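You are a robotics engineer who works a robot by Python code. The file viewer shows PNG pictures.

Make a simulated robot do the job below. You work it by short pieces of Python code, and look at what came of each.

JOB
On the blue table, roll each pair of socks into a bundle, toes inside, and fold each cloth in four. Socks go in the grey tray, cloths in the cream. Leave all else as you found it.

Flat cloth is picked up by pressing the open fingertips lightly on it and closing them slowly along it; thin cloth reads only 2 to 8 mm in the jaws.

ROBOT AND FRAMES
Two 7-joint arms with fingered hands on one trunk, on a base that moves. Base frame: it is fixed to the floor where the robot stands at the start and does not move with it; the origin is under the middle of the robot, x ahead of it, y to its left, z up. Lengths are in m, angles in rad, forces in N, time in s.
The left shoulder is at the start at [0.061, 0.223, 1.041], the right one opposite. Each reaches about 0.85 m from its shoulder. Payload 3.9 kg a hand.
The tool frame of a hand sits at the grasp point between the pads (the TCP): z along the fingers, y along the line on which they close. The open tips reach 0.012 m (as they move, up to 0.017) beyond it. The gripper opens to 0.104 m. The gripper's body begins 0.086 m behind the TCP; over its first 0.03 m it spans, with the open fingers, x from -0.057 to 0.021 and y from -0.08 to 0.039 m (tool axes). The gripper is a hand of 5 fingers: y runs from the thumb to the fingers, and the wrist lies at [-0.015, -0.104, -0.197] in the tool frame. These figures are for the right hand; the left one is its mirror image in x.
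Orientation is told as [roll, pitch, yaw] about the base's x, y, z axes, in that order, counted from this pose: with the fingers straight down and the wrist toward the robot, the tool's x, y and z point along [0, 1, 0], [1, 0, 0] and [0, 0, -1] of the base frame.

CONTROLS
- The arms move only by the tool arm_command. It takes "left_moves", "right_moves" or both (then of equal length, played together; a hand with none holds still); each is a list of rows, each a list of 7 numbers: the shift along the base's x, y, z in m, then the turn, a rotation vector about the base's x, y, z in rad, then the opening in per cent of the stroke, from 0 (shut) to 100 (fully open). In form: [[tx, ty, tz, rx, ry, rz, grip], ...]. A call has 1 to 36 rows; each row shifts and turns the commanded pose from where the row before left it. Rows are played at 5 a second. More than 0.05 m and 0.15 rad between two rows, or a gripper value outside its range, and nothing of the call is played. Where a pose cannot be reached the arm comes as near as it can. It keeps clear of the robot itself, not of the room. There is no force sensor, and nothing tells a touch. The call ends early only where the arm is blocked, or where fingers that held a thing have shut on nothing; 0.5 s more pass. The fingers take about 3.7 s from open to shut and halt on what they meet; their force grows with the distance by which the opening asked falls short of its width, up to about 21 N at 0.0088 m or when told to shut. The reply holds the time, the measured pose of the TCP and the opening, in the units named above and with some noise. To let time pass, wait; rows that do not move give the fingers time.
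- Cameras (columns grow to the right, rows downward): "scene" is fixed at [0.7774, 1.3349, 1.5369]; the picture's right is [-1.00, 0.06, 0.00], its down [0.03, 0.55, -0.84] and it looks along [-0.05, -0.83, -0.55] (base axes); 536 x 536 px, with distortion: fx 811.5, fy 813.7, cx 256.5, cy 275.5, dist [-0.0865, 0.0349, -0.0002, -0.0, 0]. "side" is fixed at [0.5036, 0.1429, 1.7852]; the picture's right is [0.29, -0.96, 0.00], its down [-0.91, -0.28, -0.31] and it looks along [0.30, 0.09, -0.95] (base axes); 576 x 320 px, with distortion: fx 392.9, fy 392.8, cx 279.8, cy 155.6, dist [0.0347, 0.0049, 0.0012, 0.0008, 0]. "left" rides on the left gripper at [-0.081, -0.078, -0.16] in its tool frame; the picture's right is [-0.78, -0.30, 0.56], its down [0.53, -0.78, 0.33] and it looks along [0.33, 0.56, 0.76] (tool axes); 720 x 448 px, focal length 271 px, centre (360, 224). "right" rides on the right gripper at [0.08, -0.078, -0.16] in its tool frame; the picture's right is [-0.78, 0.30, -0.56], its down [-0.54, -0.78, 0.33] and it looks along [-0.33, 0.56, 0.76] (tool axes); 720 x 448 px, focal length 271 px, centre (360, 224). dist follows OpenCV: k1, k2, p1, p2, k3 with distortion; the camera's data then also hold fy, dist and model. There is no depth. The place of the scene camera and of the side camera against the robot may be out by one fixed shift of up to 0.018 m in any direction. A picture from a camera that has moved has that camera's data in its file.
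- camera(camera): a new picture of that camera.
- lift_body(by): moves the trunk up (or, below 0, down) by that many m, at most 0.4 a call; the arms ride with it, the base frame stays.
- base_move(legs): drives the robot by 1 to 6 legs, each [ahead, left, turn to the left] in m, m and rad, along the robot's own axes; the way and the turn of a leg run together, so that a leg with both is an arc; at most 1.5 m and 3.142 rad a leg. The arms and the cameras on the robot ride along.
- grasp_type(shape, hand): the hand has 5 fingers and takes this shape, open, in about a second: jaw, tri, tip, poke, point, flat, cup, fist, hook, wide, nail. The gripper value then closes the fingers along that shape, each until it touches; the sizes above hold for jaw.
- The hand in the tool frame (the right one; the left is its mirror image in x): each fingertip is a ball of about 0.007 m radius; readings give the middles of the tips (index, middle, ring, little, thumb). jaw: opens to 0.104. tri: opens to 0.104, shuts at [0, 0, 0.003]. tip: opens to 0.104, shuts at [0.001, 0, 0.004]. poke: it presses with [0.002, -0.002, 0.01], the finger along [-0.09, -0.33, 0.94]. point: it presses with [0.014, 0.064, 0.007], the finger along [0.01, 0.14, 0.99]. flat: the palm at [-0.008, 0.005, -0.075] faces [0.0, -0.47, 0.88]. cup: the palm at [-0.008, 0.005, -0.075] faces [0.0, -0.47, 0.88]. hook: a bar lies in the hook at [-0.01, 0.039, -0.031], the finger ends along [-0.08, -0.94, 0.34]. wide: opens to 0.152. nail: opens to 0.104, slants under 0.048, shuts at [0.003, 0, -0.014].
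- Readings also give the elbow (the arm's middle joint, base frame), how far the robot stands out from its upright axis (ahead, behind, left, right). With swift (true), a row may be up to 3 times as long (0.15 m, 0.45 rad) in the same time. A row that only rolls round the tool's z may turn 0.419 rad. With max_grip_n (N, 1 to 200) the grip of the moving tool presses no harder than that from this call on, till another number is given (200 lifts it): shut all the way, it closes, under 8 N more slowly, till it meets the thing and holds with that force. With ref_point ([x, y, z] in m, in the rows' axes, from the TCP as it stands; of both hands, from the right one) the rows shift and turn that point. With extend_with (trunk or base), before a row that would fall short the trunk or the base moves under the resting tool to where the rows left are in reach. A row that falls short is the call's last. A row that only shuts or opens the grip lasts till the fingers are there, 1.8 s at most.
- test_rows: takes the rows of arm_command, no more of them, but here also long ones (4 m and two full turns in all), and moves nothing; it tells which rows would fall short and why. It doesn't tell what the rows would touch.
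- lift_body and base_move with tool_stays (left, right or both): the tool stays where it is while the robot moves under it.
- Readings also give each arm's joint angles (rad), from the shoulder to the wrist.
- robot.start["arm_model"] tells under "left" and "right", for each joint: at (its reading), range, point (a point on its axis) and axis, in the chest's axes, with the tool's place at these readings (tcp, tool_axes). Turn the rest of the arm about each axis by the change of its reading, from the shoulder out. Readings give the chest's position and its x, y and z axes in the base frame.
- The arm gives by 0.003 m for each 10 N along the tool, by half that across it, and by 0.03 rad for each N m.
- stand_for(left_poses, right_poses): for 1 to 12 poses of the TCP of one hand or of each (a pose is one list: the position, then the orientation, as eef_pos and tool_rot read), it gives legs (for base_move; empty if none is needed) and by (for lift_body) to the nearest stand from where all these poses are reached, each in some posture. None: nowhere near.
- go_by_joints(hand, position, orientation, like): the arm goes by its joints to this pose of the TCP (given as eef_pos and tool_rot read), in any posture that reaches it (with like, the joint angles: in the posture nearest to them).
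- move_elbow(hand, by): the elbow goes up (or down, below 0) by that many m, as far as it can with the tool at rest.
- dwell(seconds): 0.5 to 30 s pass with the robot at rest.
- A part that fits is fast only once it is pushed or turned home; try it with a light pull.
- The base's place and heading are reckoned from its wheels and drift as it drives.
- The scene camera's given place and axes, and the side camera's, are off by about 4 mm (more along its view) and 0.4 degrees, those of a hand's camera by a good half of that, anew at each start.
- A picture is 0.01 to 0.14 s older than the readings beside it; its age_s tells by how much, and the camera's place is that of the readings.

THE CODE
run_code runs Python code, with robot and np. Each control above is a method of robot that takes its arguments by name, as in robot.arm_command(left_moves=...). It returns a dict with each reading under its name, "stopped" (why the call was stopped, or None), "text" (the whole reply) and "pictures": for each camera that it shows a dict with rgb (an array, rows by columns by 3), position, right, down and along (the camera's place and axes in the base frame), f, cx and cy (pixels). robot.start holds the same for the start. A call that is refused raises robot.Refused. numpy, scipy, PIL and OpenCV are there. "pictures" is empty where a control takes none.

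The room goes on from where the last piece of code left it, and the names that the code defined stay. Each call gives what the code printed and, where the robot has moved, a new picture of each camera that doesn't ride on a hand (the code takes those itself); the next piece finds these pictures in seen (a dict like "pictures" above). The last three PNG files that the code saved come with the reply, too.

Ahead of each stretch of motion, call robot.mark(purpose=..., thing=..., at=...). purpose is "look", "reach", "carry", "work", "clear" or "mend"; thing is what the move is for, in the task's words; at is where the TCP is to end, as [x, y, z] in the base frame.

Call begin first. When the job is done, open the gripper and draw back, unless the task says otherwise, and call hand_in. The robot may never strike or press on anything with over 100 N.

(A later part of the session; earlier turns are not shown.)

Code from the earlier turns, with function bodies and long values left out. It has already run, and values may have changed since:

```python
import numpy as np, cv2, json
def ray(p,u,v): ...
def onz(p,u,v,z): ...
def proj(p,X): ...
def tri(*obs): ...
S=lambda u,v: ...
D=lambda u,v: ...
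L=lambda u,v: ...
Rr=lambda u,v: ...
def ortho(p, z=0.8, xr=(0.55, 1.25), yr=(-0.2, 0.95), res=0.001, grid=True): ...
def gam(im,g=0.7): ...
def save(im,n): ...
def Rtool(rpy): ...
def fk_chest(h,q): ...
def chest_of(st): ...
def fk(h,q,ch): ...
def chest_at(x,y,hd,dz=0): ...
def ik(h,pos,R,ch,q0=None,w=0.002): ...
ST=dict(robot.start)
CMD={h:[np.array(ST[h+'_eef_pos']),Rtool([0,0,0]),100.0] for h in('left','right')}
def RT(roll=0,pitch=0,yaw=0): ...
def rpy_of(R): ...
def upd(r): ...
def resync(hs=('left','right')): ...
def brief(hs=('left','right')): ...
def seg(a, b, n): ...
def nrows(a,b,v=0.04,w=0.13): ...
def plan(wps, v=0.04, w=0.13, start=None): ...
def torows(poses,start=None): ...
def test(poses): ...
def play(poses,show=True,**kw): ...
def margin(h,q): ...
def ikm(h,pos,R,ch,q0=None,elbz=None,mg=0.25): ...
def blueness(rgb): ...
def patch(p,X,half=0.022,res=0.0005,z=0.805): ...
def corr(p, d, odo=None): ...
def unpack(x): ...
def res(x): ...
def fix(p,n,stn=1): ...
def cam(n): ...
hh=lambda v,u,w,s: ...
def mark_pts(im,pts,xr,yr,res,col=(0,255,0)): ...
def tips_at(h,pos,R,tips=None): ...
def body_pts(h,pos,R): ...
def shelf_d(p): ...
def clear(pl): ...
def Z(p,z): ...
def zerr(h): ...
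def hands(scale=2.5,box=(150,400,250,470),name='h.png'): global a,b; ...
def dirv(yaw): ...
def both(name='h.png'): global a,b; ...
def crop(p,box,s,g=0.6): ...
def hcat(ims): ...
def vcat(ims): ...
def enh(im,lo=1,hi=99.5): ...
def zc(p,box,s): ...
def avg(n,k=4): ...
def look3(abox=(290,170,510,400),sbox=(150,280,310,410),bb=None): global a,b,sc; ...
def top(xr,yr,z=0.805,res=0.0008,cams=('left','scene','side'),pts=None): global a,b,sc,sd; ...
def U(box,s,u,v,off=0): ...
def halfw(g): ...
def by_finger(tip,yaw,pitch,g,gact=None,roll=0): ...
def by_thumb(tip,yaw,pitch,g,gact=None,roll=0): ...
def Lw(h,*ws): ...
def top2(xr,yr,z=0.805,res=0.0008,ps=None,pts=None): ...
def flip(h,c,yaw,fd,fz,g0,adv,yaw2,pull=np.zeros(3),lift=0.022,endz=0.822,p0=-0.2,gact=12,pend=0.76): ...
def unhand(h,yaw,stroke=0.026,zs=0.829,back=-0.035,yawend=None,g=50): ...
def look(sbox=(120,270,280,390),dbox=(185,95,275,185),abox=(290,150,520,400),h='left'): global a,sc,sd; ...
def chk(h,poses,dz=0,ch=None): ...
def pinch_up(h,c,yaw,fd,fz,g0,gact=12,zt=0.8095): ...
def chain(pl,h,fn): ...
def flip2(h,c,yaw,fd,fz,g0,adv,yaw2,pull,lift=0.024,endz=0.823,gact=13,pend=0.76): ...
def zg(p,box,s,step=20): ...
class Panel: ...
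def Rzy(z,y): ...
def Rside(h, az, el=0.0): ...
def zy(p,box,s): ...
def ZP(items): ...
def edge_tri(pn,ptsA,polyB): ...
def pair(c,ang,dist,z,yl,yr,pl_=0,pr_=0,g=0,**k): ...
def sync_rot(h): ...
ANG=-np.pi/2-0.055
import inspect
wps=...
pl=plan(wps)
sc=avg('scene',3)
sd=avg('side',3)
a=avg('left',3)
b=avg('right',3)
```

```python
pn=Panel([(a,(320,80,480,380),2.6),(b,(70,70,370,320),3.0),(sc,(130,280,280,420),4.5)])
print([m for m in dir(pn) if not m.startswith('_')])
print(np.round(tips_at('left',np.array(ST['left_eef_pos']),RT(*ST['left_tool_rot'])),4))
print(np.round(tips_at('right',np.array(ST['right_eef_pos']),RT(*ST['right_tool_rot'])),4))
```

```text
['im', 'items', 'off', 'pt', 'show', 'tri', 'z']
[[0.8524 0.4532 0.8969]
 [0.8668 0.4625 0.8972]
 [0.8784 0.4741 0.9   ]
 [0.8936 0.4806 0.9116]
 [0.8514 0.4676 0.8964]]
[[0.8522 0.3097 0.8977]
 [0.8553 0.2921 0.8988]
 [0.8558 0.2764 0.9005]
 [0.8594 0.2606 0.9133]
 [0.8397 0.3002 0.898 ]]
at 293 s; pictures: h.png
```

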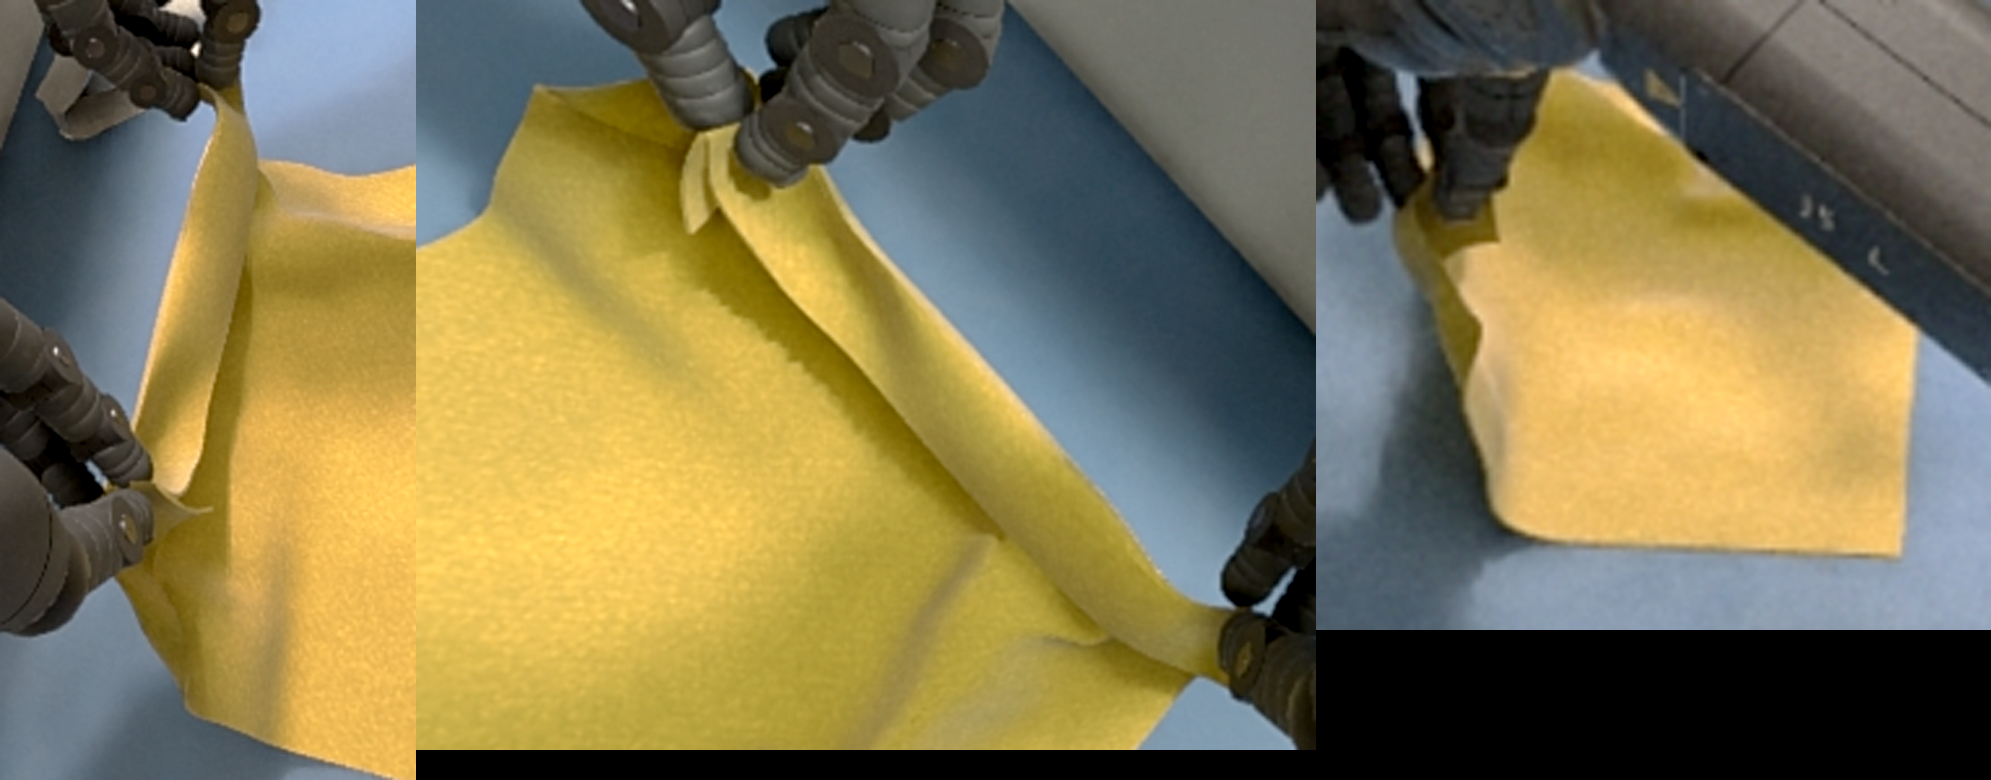

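```python
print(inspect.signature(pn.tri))
print('corner tail',pn.tri((212,510),(690,233),(1498,241)))
print('side kink',pn.tri((188,708),(538,87),(1482,318)))
print('bottom-left',pn.z((1898,554),0.802))
print('side bend',pn.z((1510,535),0.803), pn.z((485,215),0.805))
print(edge_tri(pn,[(195,470),(212,380),(232,300),(246,240),(256,170)],[(716,195),(780,285),(850,350),(960,470),(1060,580),(1120,640),(1200,675)]))
```

```text
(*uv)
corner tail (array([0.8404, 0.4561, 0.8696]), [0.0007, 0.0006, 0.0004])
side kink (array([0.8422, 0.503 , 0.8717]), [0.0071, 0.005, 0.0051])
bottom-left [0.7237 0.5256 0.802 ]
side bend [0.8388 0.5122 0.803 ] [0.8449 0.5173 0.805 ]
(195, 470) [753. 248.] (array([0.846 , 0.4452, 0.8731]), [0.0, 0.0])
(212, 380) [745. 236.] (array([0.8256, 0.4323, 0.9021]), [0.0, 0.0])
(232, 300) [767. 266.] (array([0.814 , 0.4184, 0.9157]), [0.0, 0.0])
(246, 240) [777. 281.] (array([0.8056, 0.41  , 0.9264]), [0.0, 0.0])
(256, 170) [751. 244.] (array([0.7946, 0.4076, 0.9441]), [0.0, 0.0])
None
at 293 s; pictures: none, as the robot has not moved
```

```python
A2=-np.pi/2-0.04
wps=[pair((0.815,0.388),A2,0.163,0.890,-1.1,0.22,-0.11,-0.15,0,n=2),
     pair((0.770,0.395),A2,0.164,0.866,-1.1,0.18,-0.06,-0.08,0,n=3),
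     pair((0.741,0.399),A2,0.165,0.839,-1.1,0.15,-0.02,-0.02,0,n=3)]
pl=plan(wps); clear(pl); print(robot.test_rows(**torows(pl))['text'][:100])
robot.mark(purpose='work',thing='yellow cloth',at=[0.75,0.40,0.815])
r=play(pl)
both(); sc=avg('scene',3); sd=avg('side',3)
pn=Panel([(a,(300,60,560,400),2.2),(b,(30,60,400,340),2.6),(sc,(150,290,300,430),4.5)])
top2((0.66,0.90),(0.24,0.58),z=0.803,res=0.0006,ps=(a,b,sc))
```

```text
left rows 8 shelf clearance 0.052 at 0 body over table 0.061
right rows 8 shelf clearance 0.112 at 0 body over table 0.061
every row is in reach
left fingertips at the last pose, as now bent (base frame): [[0.742, 0.472, 0.
l [0.7435, 0.4818, 0.8385] [0.0, -0.019, -1.103] w 0.0019 err mm [-0.8  0.4 -0.5] er [ 0.001  0.    -0.003] q [1.401, 1.009, -1.138, 1.93, 1.569, -1.105, -0.206] elb [0.509, 0.808, 0.982]
r [0.7363, 0.317, 0.8394] [0.0, -0.017, 0.148] w 0.0057 err mm [-1.4  0.4  0.4] er [-0.     0.003 -0.002] q [1.939, 0.368, -1.78, 1.972, 0.997, -1.299, 1.545] elb [0.597, -0.011, 1.093]
t 295.4 stopped None chest [0.2678, 0.3293, 1.0461]
at 295 s; pictures: scene, side, o.png
```

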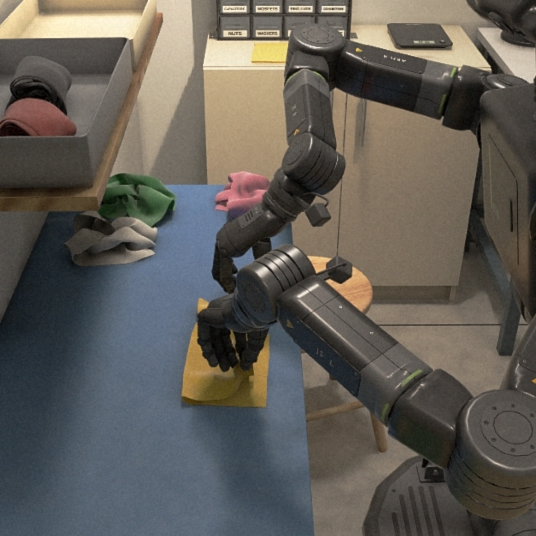

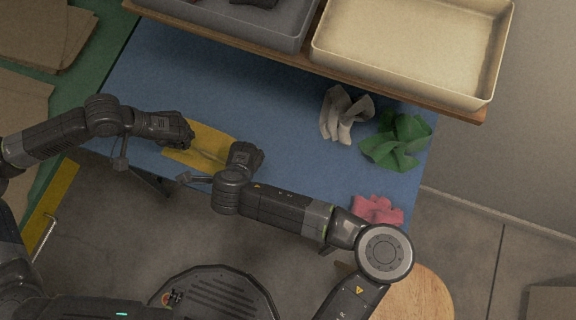

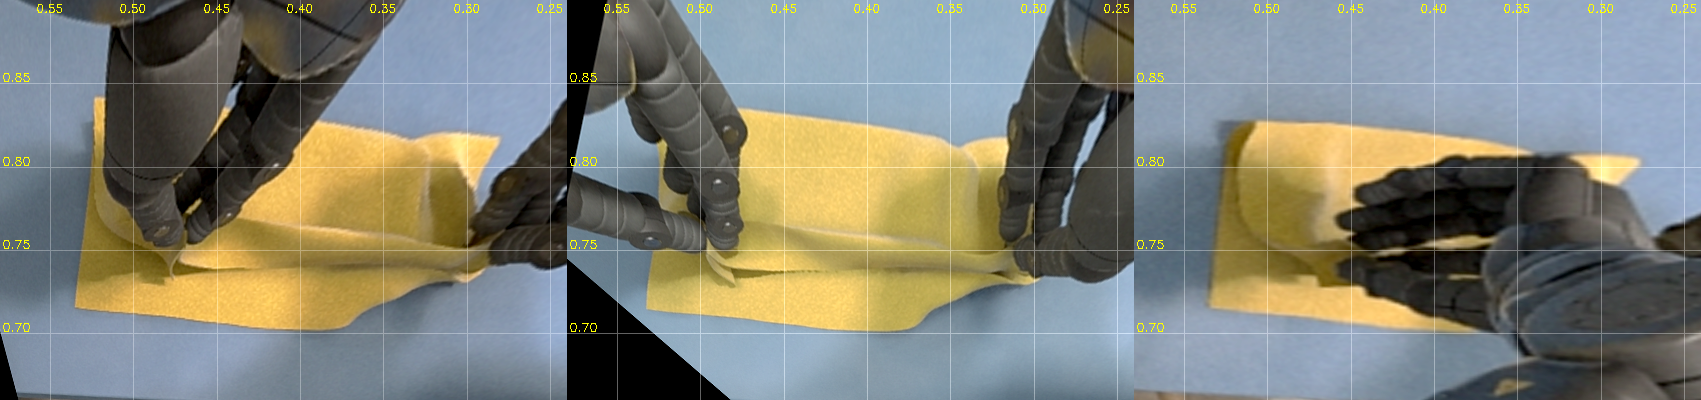

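```python
save(hcat([zy(a,(300,60,560,400),2.2),zy(b,(30,60,400,340),2.6),zy(sc,(165,310,285,420),5.5)]),'h.png')
```

```text
at 295 s; pictures: none, as the robot has not moved
```

View /tmp/h.png

```text
The path /tmp/h.png does not exist. Please provide a valid path.
```

```python
import os
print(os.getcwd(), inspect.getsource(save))
save(hcat([zy(a,(300,60,560,400),2.2),zy(b,(30,60,400,340),2.6),zy(sc,(165,310,285,420),5.5)]),'k.png')
```

```text
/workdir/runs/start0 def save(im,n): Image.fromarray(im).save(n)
at 295 s; pictures: none, as the robot has not moved
```

View /workdir/runs/start0/k.png

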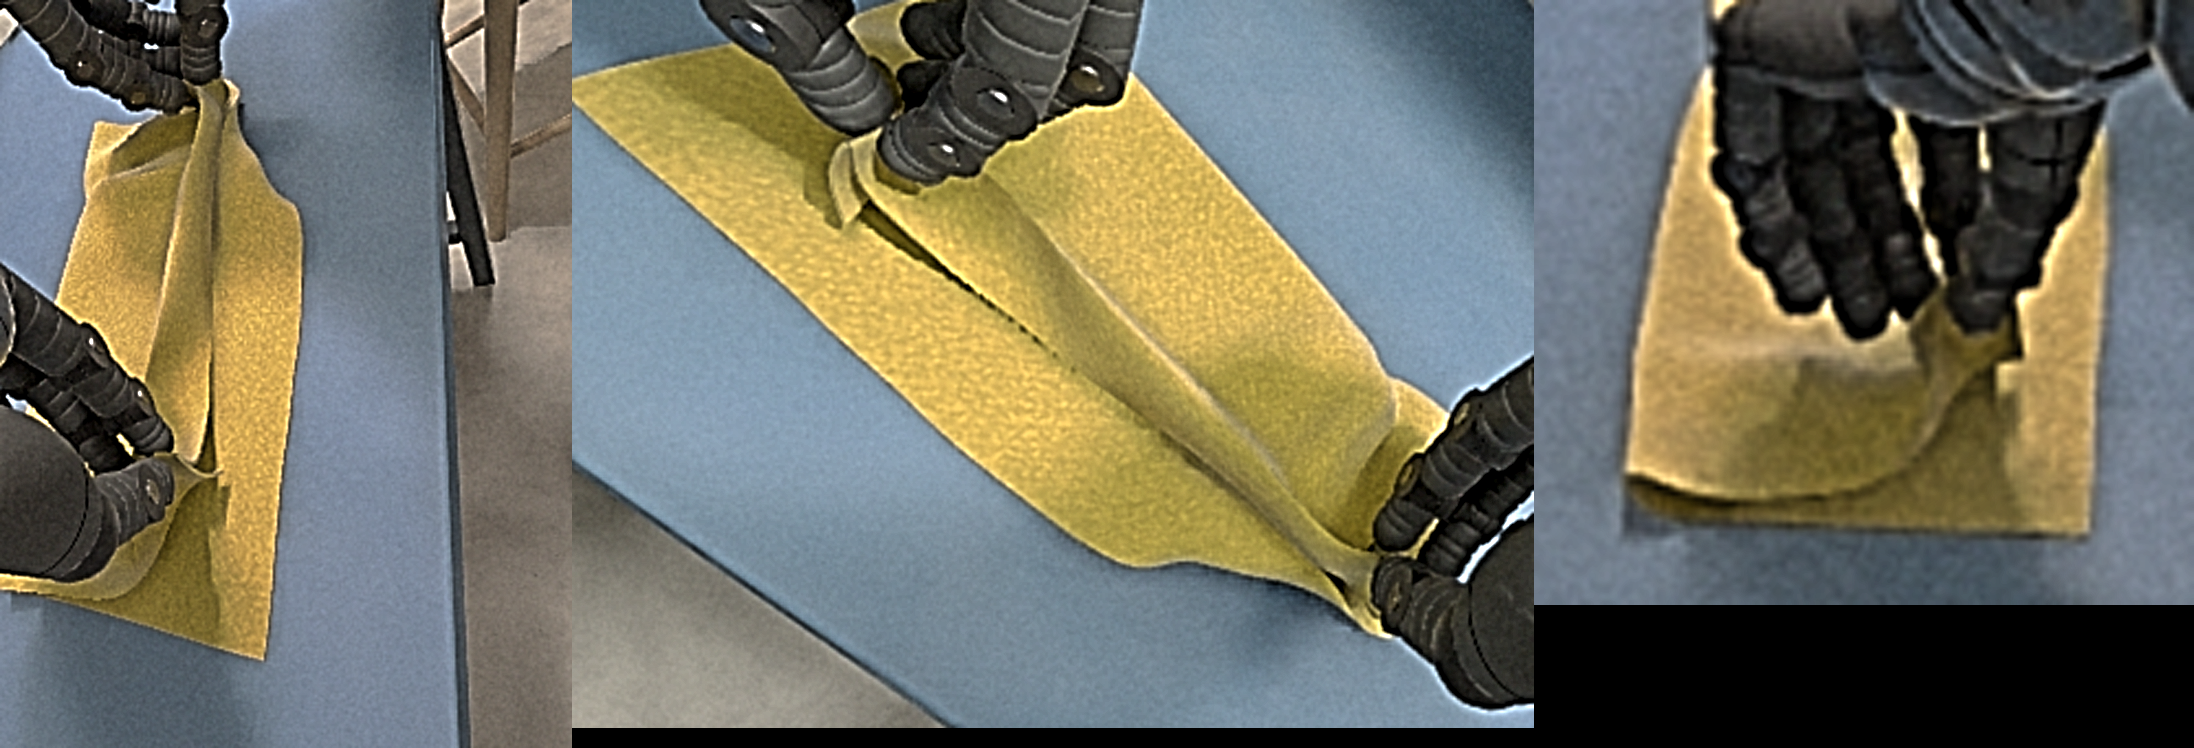

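```python
def spread(h,c,yaw,g1,z=0.8127,n=6,pitch=-0.02,g0=0):
    R=RT(0,pitch,yaw); c=np.array([c[0],c[1],z]); u=dirv(yaw)
    return (c-u*(halfw(g1)-halfw(g0)),R,g1)
cl=(0.749,0.483); cr=(0.742,0.316)
RL=RT(0,-0.02,-1.1); RR=RT(0,-0.02,0.15)
sl=spread('left',cl,-1.1,34); sr=spread('right',cr,0.15,30,z=0.8135)
wps=[{'left':(np.array([*cl,0.818]),RL,0),'right':(np.array([*cr,0.8185]),RR,0),'n':3},
     {'left':(np.array([*cl,0.8127]),RL,0),'right':(np.array([*cr,0.8135]),RR,0),'n':2},
     {'left':sl,'right':sr,'n':7},
     {'left':sl,'right':sr,'n':1},
     {'left':(sl[0]+[0,0,0.02],RL,36),'right':(sr[0]+[0,0,0.02],RR,32),'n':2},
     {'left':(sl[0]+[0,0.01,0.07],RL,36),'right':(sr[0]+[0,0,0.07],RR,32),'n':2}]
pl=plan(wps); print(robot.test_rows(**torows(pl))['text'][:60])
robot.mark(purpose='work',thing='yellow cloth',at=[0.745,0.40,0.813])
r=play(pl)
a=avg('left',2); b=avg('right',2); sc=avg('scene',3); sd=avg('side',3)
save(hcat([zy(a,(300,60,560,400),1.9),zy(b,(30,60,400,400),1.9),zy(sc,(165,310,285,420),5.5)]),'h.png')
top2((0.66,0.90),(0.24,0.58),z=0.803,res=0.0006,ps=(a,b,sc))
```

```text
every row is in reach
left fingertips at the last pose, as n
l [0.741, 0.5089, 0.8827] [-0.003, -0.019, -1.096] w 0.0365 err mm [-0.1  0.3  0. ] er [-0.     0.003  0.004] q [1.47, 1.068, -1.082, 1.92, 1.679, -1.194, -0.244] elb [0.498, 0.819, 1.0]
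r [0.7256, 0.3147, 0.8844] [0.0, -0.017, 0.148] w 0.0335 err mm [-1.1  1.   0.9] er [-0.     0.003 -0.002] q [2.012, 0.391, -1.705, 2.007, 1.103, -1.356, 1.51] elb [0.59, -0.017, 1.116]
t 299.4 stopped None chest [0.2678, 0.3293, 1.0462]
at 299 s; pictures: scene, side, h.png, o.png
```

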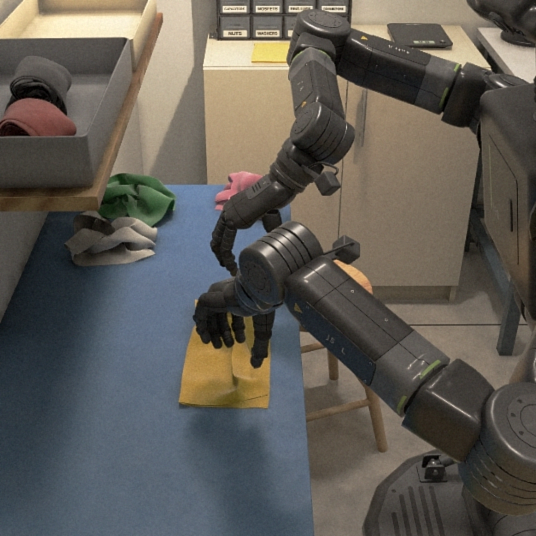

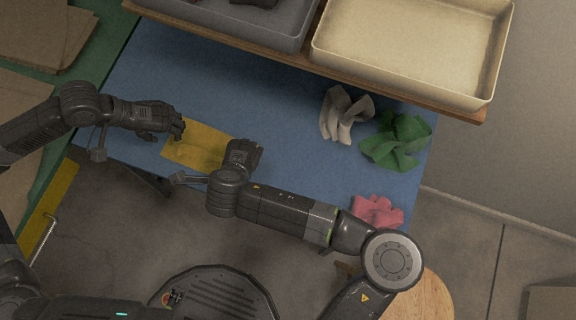

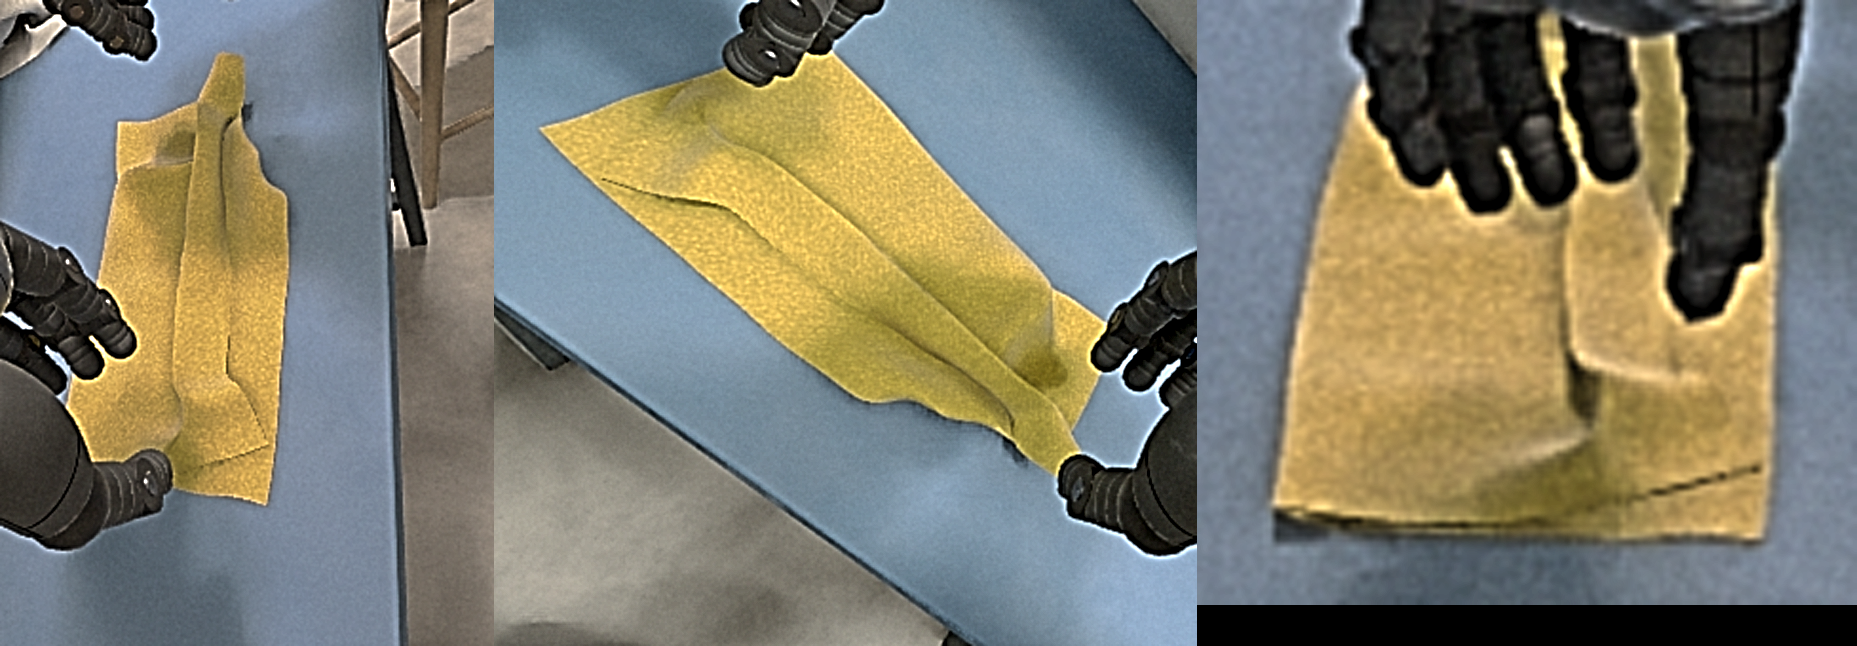

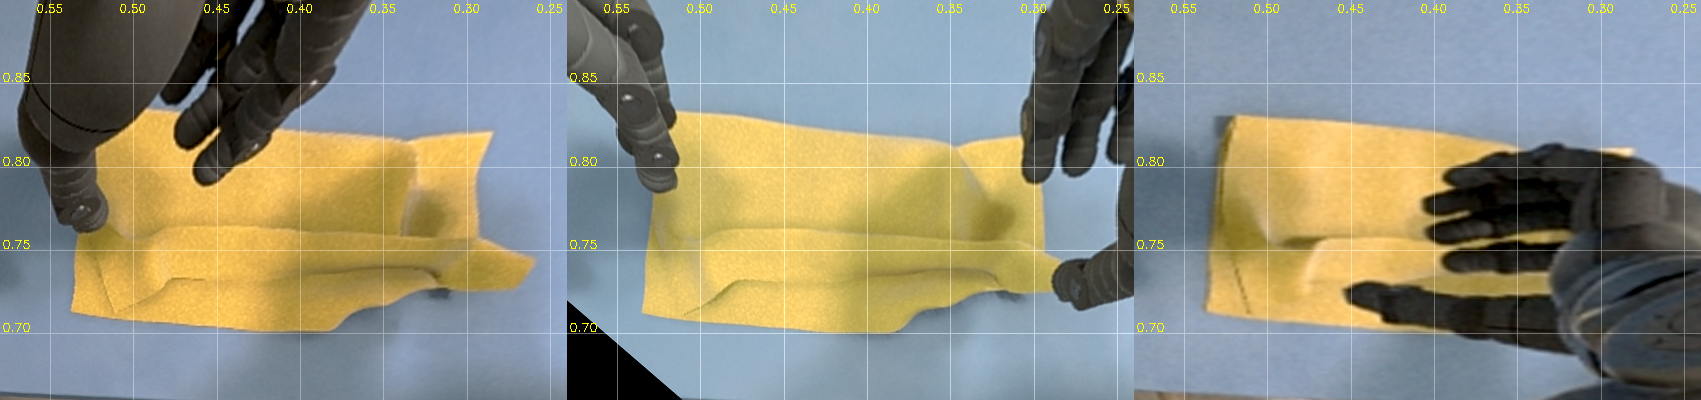

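```python
a=avg('left',4); b=avg('right',4)
pn=ZP([(a,(350,75,470,195),7),(b,(190,190,370,330),6)])
```

```text
at 299 s; pictures: h.png
```

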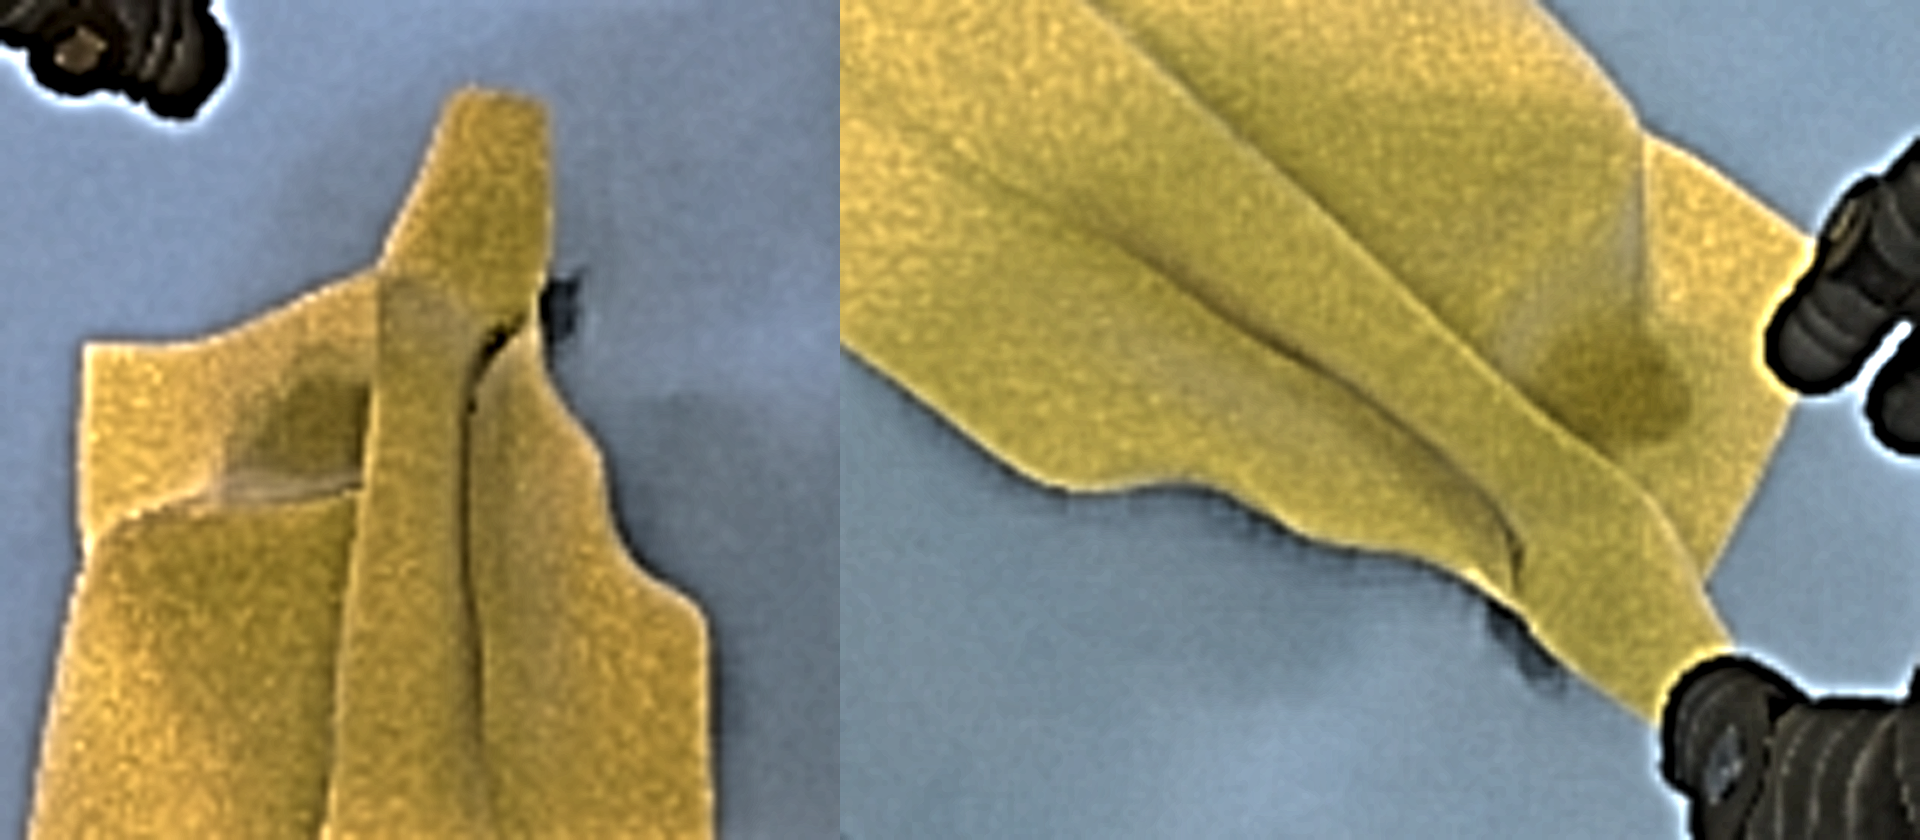

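```python
print('far kink',pn.tri((385,268),(1645,497)))
print('near kink',pn.tri((470,390),(1518,550)))
print('fold notch',pn.tri((90,545),(1640,130)))
print('bottom bend',pn.tri((705,615),(1050,487)))
print('end',pn.z((465,88),0.815),pn.z((548,103),0.815),pn.z((465,88),0.825),pn.z((548,103),0.825))
pn2=ZP([(sd,(150,100,280,190),8),(sc,(170,290,285,420),6)])
```

```text
far kink (array([0.7448, 0.3167, 0.8243]), [0.0003, 0.0003])
near kink (array([0.7395, 0.322 , 0.7967]), [0.0024, 0.0024])
fold notch (array([0.7995, 0.3502, 0.821 ]), [0.0009, 0.0009])
bottom bend (array([0.7009, 0.3831, 0.8052]), [0.0003, 0.0003])
end [0.7366 0.2738 0.815 ] [0.7219 0.2849 0.815 ] [0.732  0.2858 0.825 ] [0.7179 0.2964 0.825 ]
at 299 s; pictures: h.png
```

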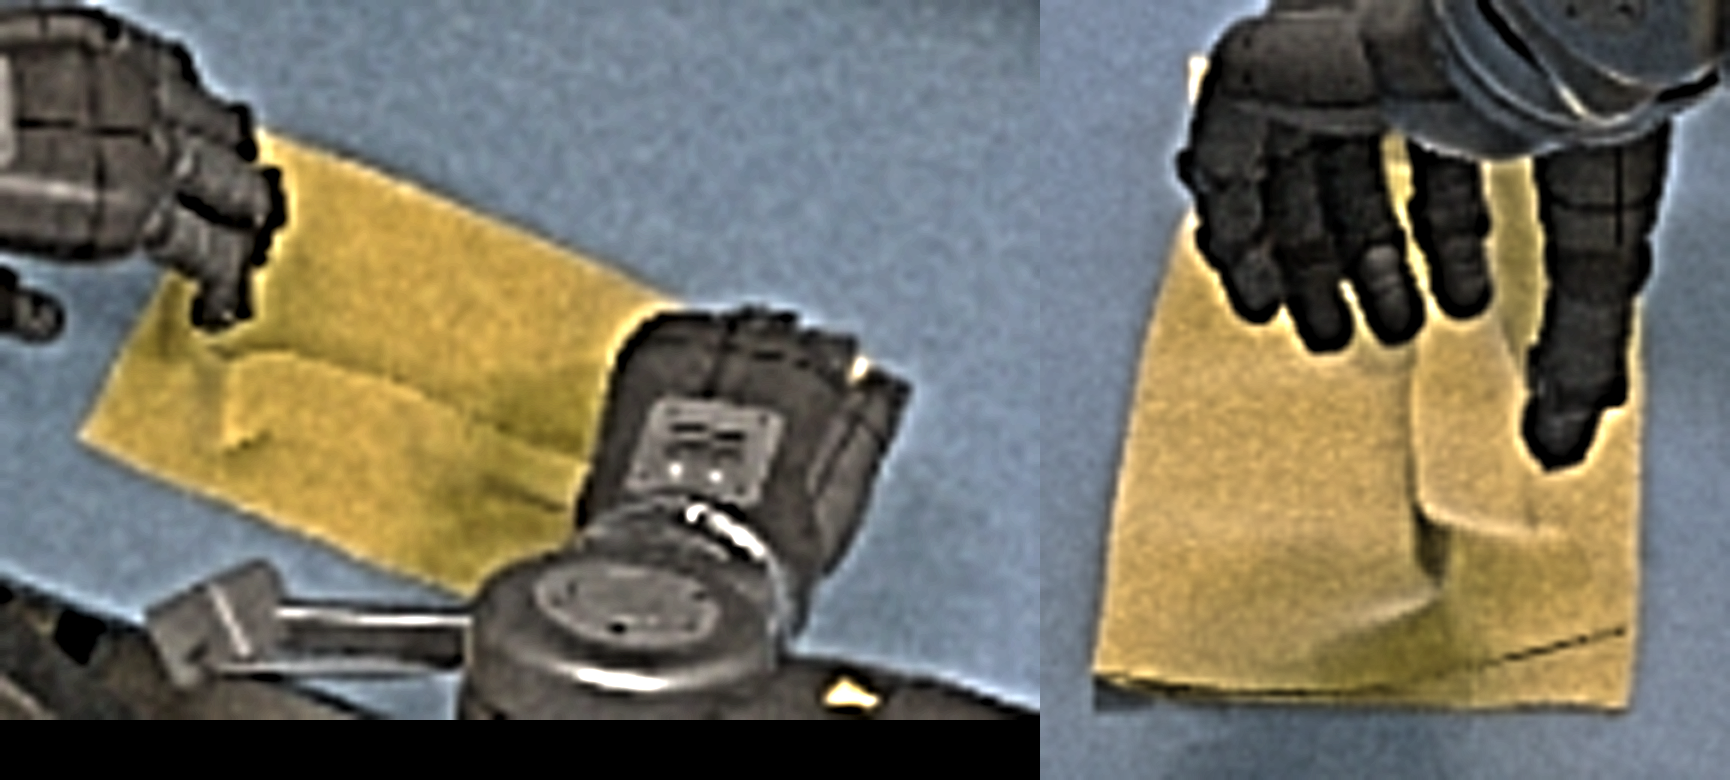

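```python
yw=0.1
def fpose(F,yaw,g,pitch,z):
    R=RT(0,pitch,yaw); p=np.array([F[0],F[1],0])-dirv(yaw)*halfw(g); p[2]=z; return (p,R,g)
F=(0.777,0.313)
wps=Lw('right',(fpose(F,yw,24,0.06,0.84),3),(fpose(F,yw,24,0.07,0.820),2),(fpose(F,yw,24,0.07,0.8143),2),(fpose(F,yw,42,0.02,0.8135),4),(fpose(F,yw,60,-0.005,0.8128),4),(fpose(F,yw,60,-0.005,0.8128),1),(fpose(F,yw,60,-0.005,0.83),1),(fpose((0.777,0.325),yw,45,-0.005,0.87),2))
pl=plan(wps); print(robot.test_rows(**torows(pl))['text'][:60])
robot.mark(purpose='work',thing='yellow cloth',at=[0.74,0.31,0.813])
r=play(pl)
a=avg('left',2); b=avg('right',2); sc=avg('scene',3); sd=avg('side',3)
save(hcat([zy(a,(300,60,560,400),1.9),zy(b,(30,60,400,400),1.9),zy(sc,(165,310,285,420),5.5)]),'h.png')
top2((0.66,0.90),(0.24,0.58),z=0.803,res=0.0006,ps=(a,b,sc))
```

```text
every row is in reach
right fingertips at the last pose, as 
r [0.7449, 0.3231, 0.8707] [-0.003, 0.004, 0.099] w 0.0483 err mm [-1.6  1.2  0.7] er [-0.004  0.009 -0.001] q [1.991, 0.335, -1.731, 1.906, 1.107, -1.346, 1.517] elb [0.597, 0.0, 1.111]
t 303.7 stopped None chest [0.2678, 0.3296, 1.0459]
at 304 s; pictures: scene, side, h.png, o.png
```

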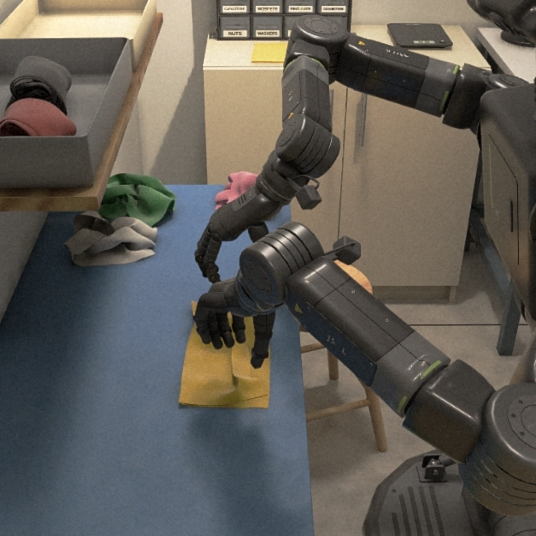

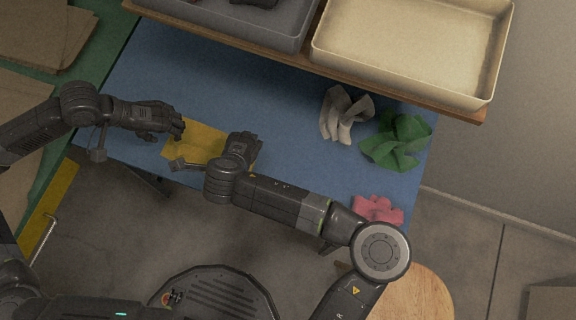

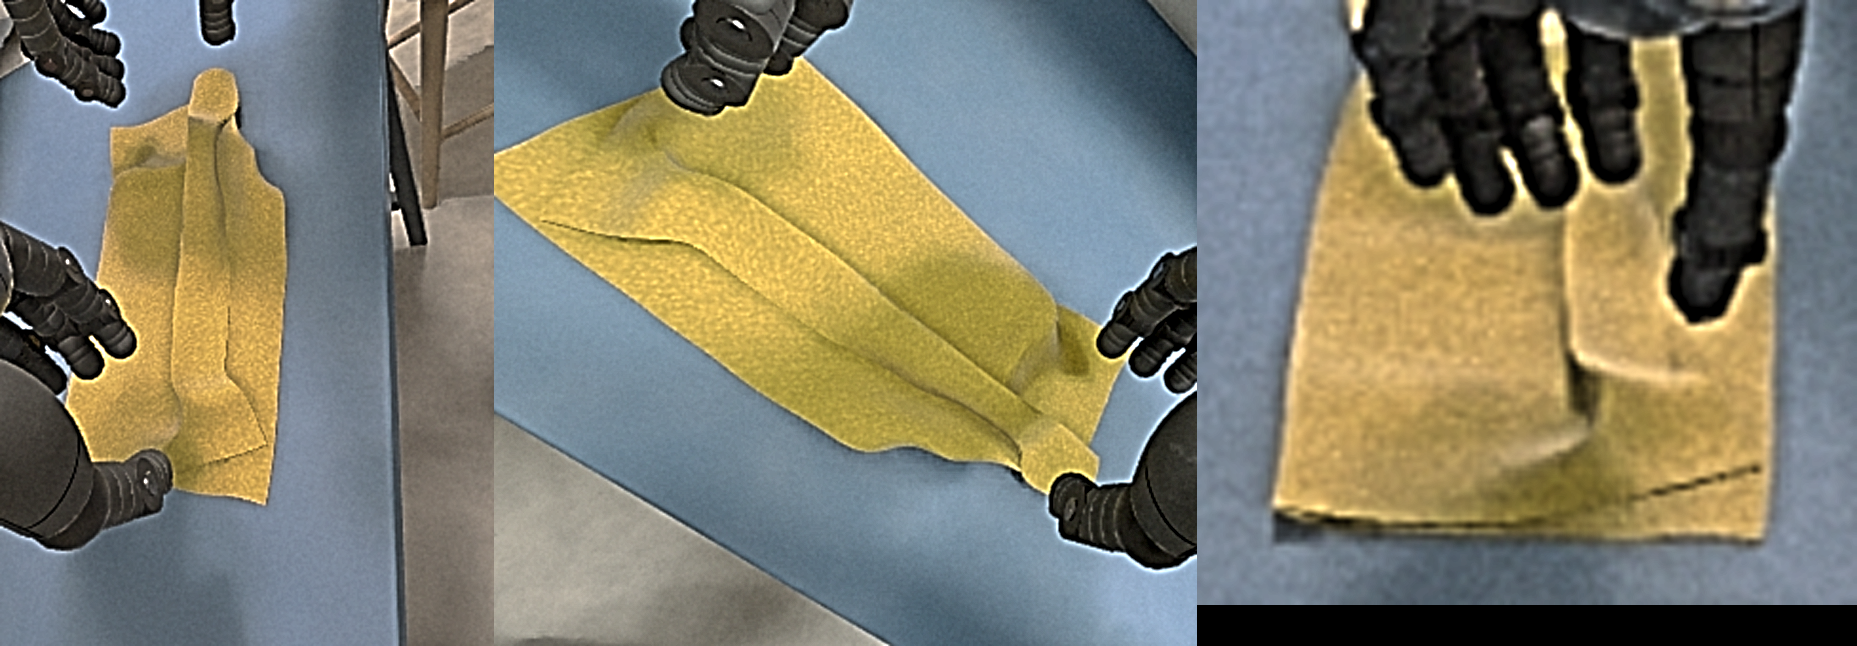

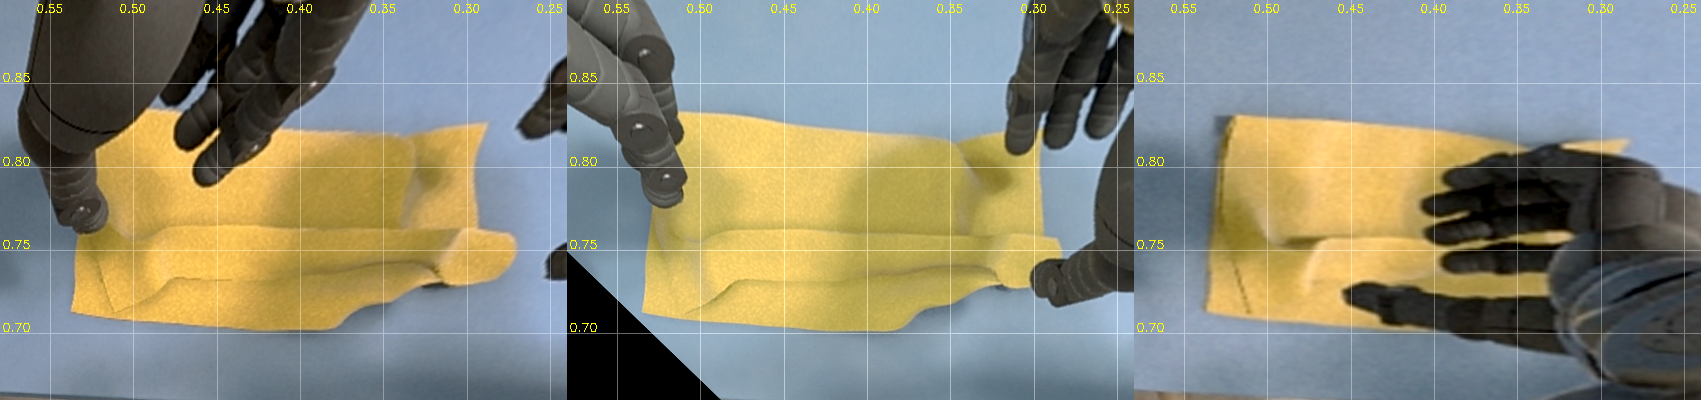

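```python
a=avg('left',8); b=avg('right',8)
pn=Panel([(a,(370,85,450,165),11),(b,(260,240,370,335),9)])
save(hcat([zy(a,(370,85,450,165),11),zy(b,(260,240,370,335),9)]),'o.png')
```

```text
at 304 s; pictures: h.png, o.png
```

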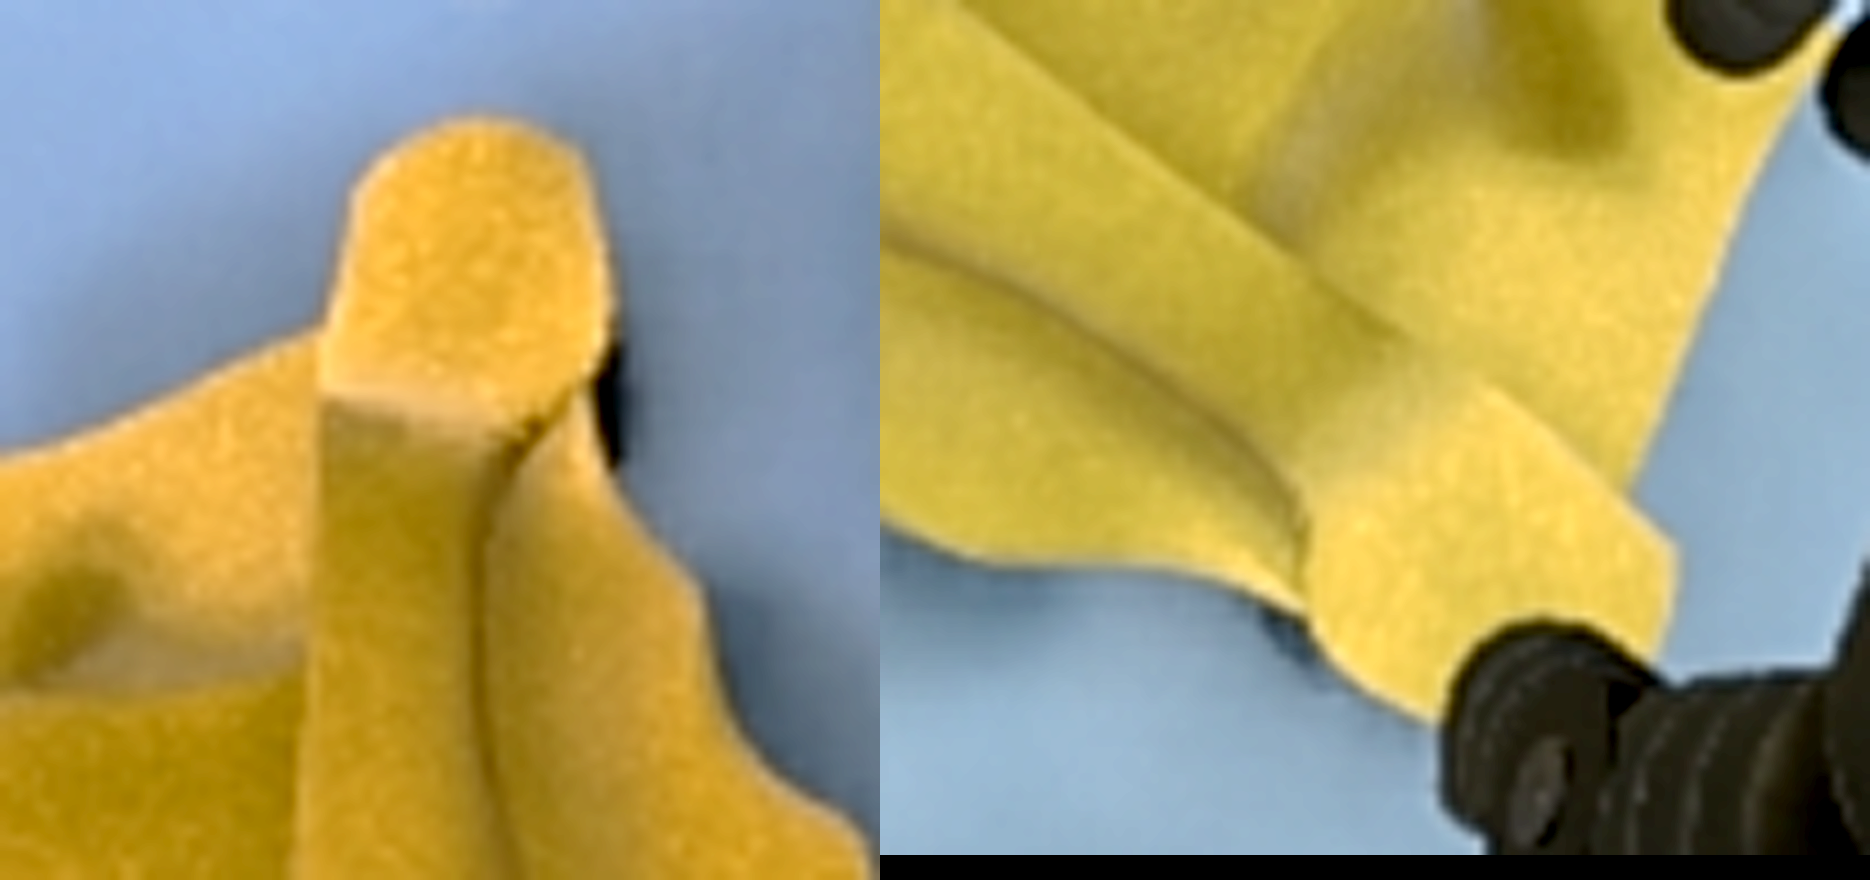

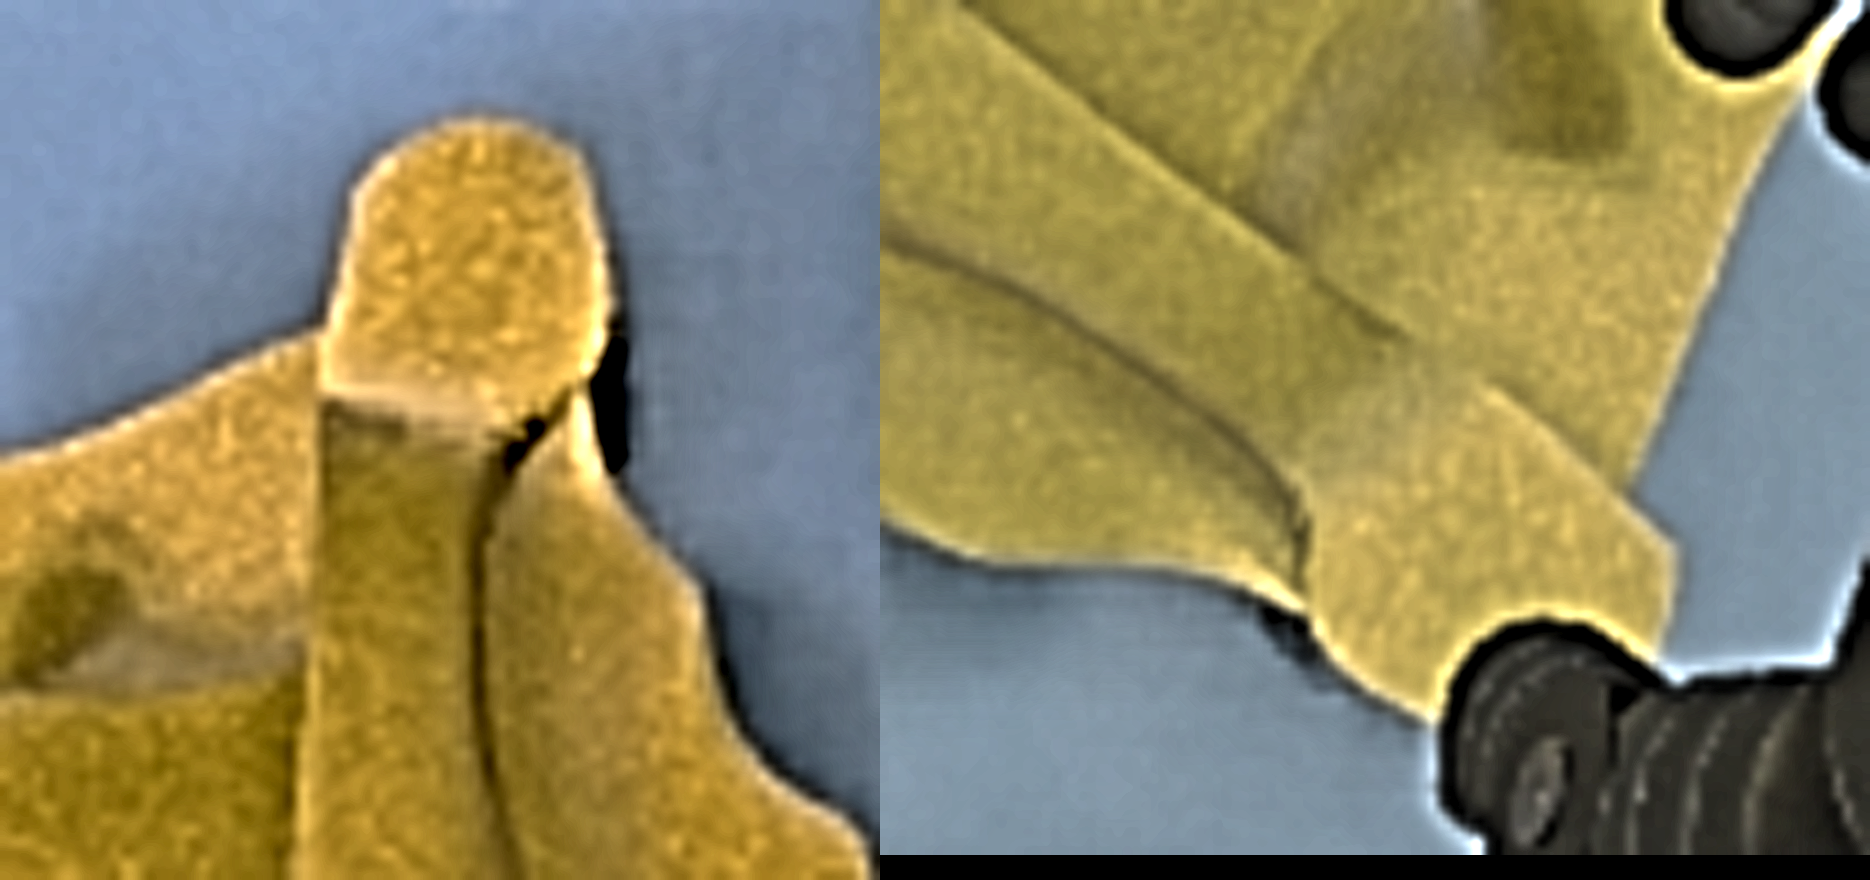

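```python
F=(0.787,0.372)
wps=[{'right':fpose(F,yw,27,0.02,0.835),'left':(np.array([0.741,0.55,0.89]),RL,36),'n':4},
     {'right':fpose(F,yw,27,0.03,0.818),'n':2},{'right':fpose(F,yw,27,0.03,0.8125),'n':2}]
pl=plan(wps); print(robot.test_rows(**torows(pl))['text'][:60])
robot.mark(purpose='work',thing='yellow cloth',at=[0.765,0.37,0.813])
r=play(pl)
print(np.round(tips_at('right',np.array(ST['right_eef_pos']),RT(*ST['right_tool_rot'])),4))
a=avg('left',3); b=avg('right',3)
pn=ZP([(a,(340,60,480,300),3.5),(b,(60,100,420,400),3)])
```

```text
every row is in reach
left fingertips at the last pose, as n
l [0.741, 0.55, 0.89] [-0.002, -0.019, -1.096] w 0.0365 err mm [0. 0. 0.] er [-0.     0.002  0.004] q [1.457, 1.15, -1.04, 1.885, 1.761, -1.225, -0.36] elb [0.475, 0.834, 1.004]
r [0.7647, 0.3707, 0.8134] [-0.003, 0.037, 0.1] w 0.0232 err mm [-1.   0.8  0.9] er [-0.004  0.007  0.   ] q [1.887, 0.169, -1.787, 1.709, 1.049, -1.285, 1.525] elb [0.617, 0.052, 1.077]
t 305.8 stopped None chest [0.2684, 0.3299, 1.0447]
[[0.7804 0.3786 0.8094]
 [0.7838 0.3614 0.8093]
 [0.7821 0.3452 0.8133]
 [0.785  0.3305 0.8249]
 [0.7493 0.3695 0.8121]]
at 306 s; pictures: scene, side, h.png
```

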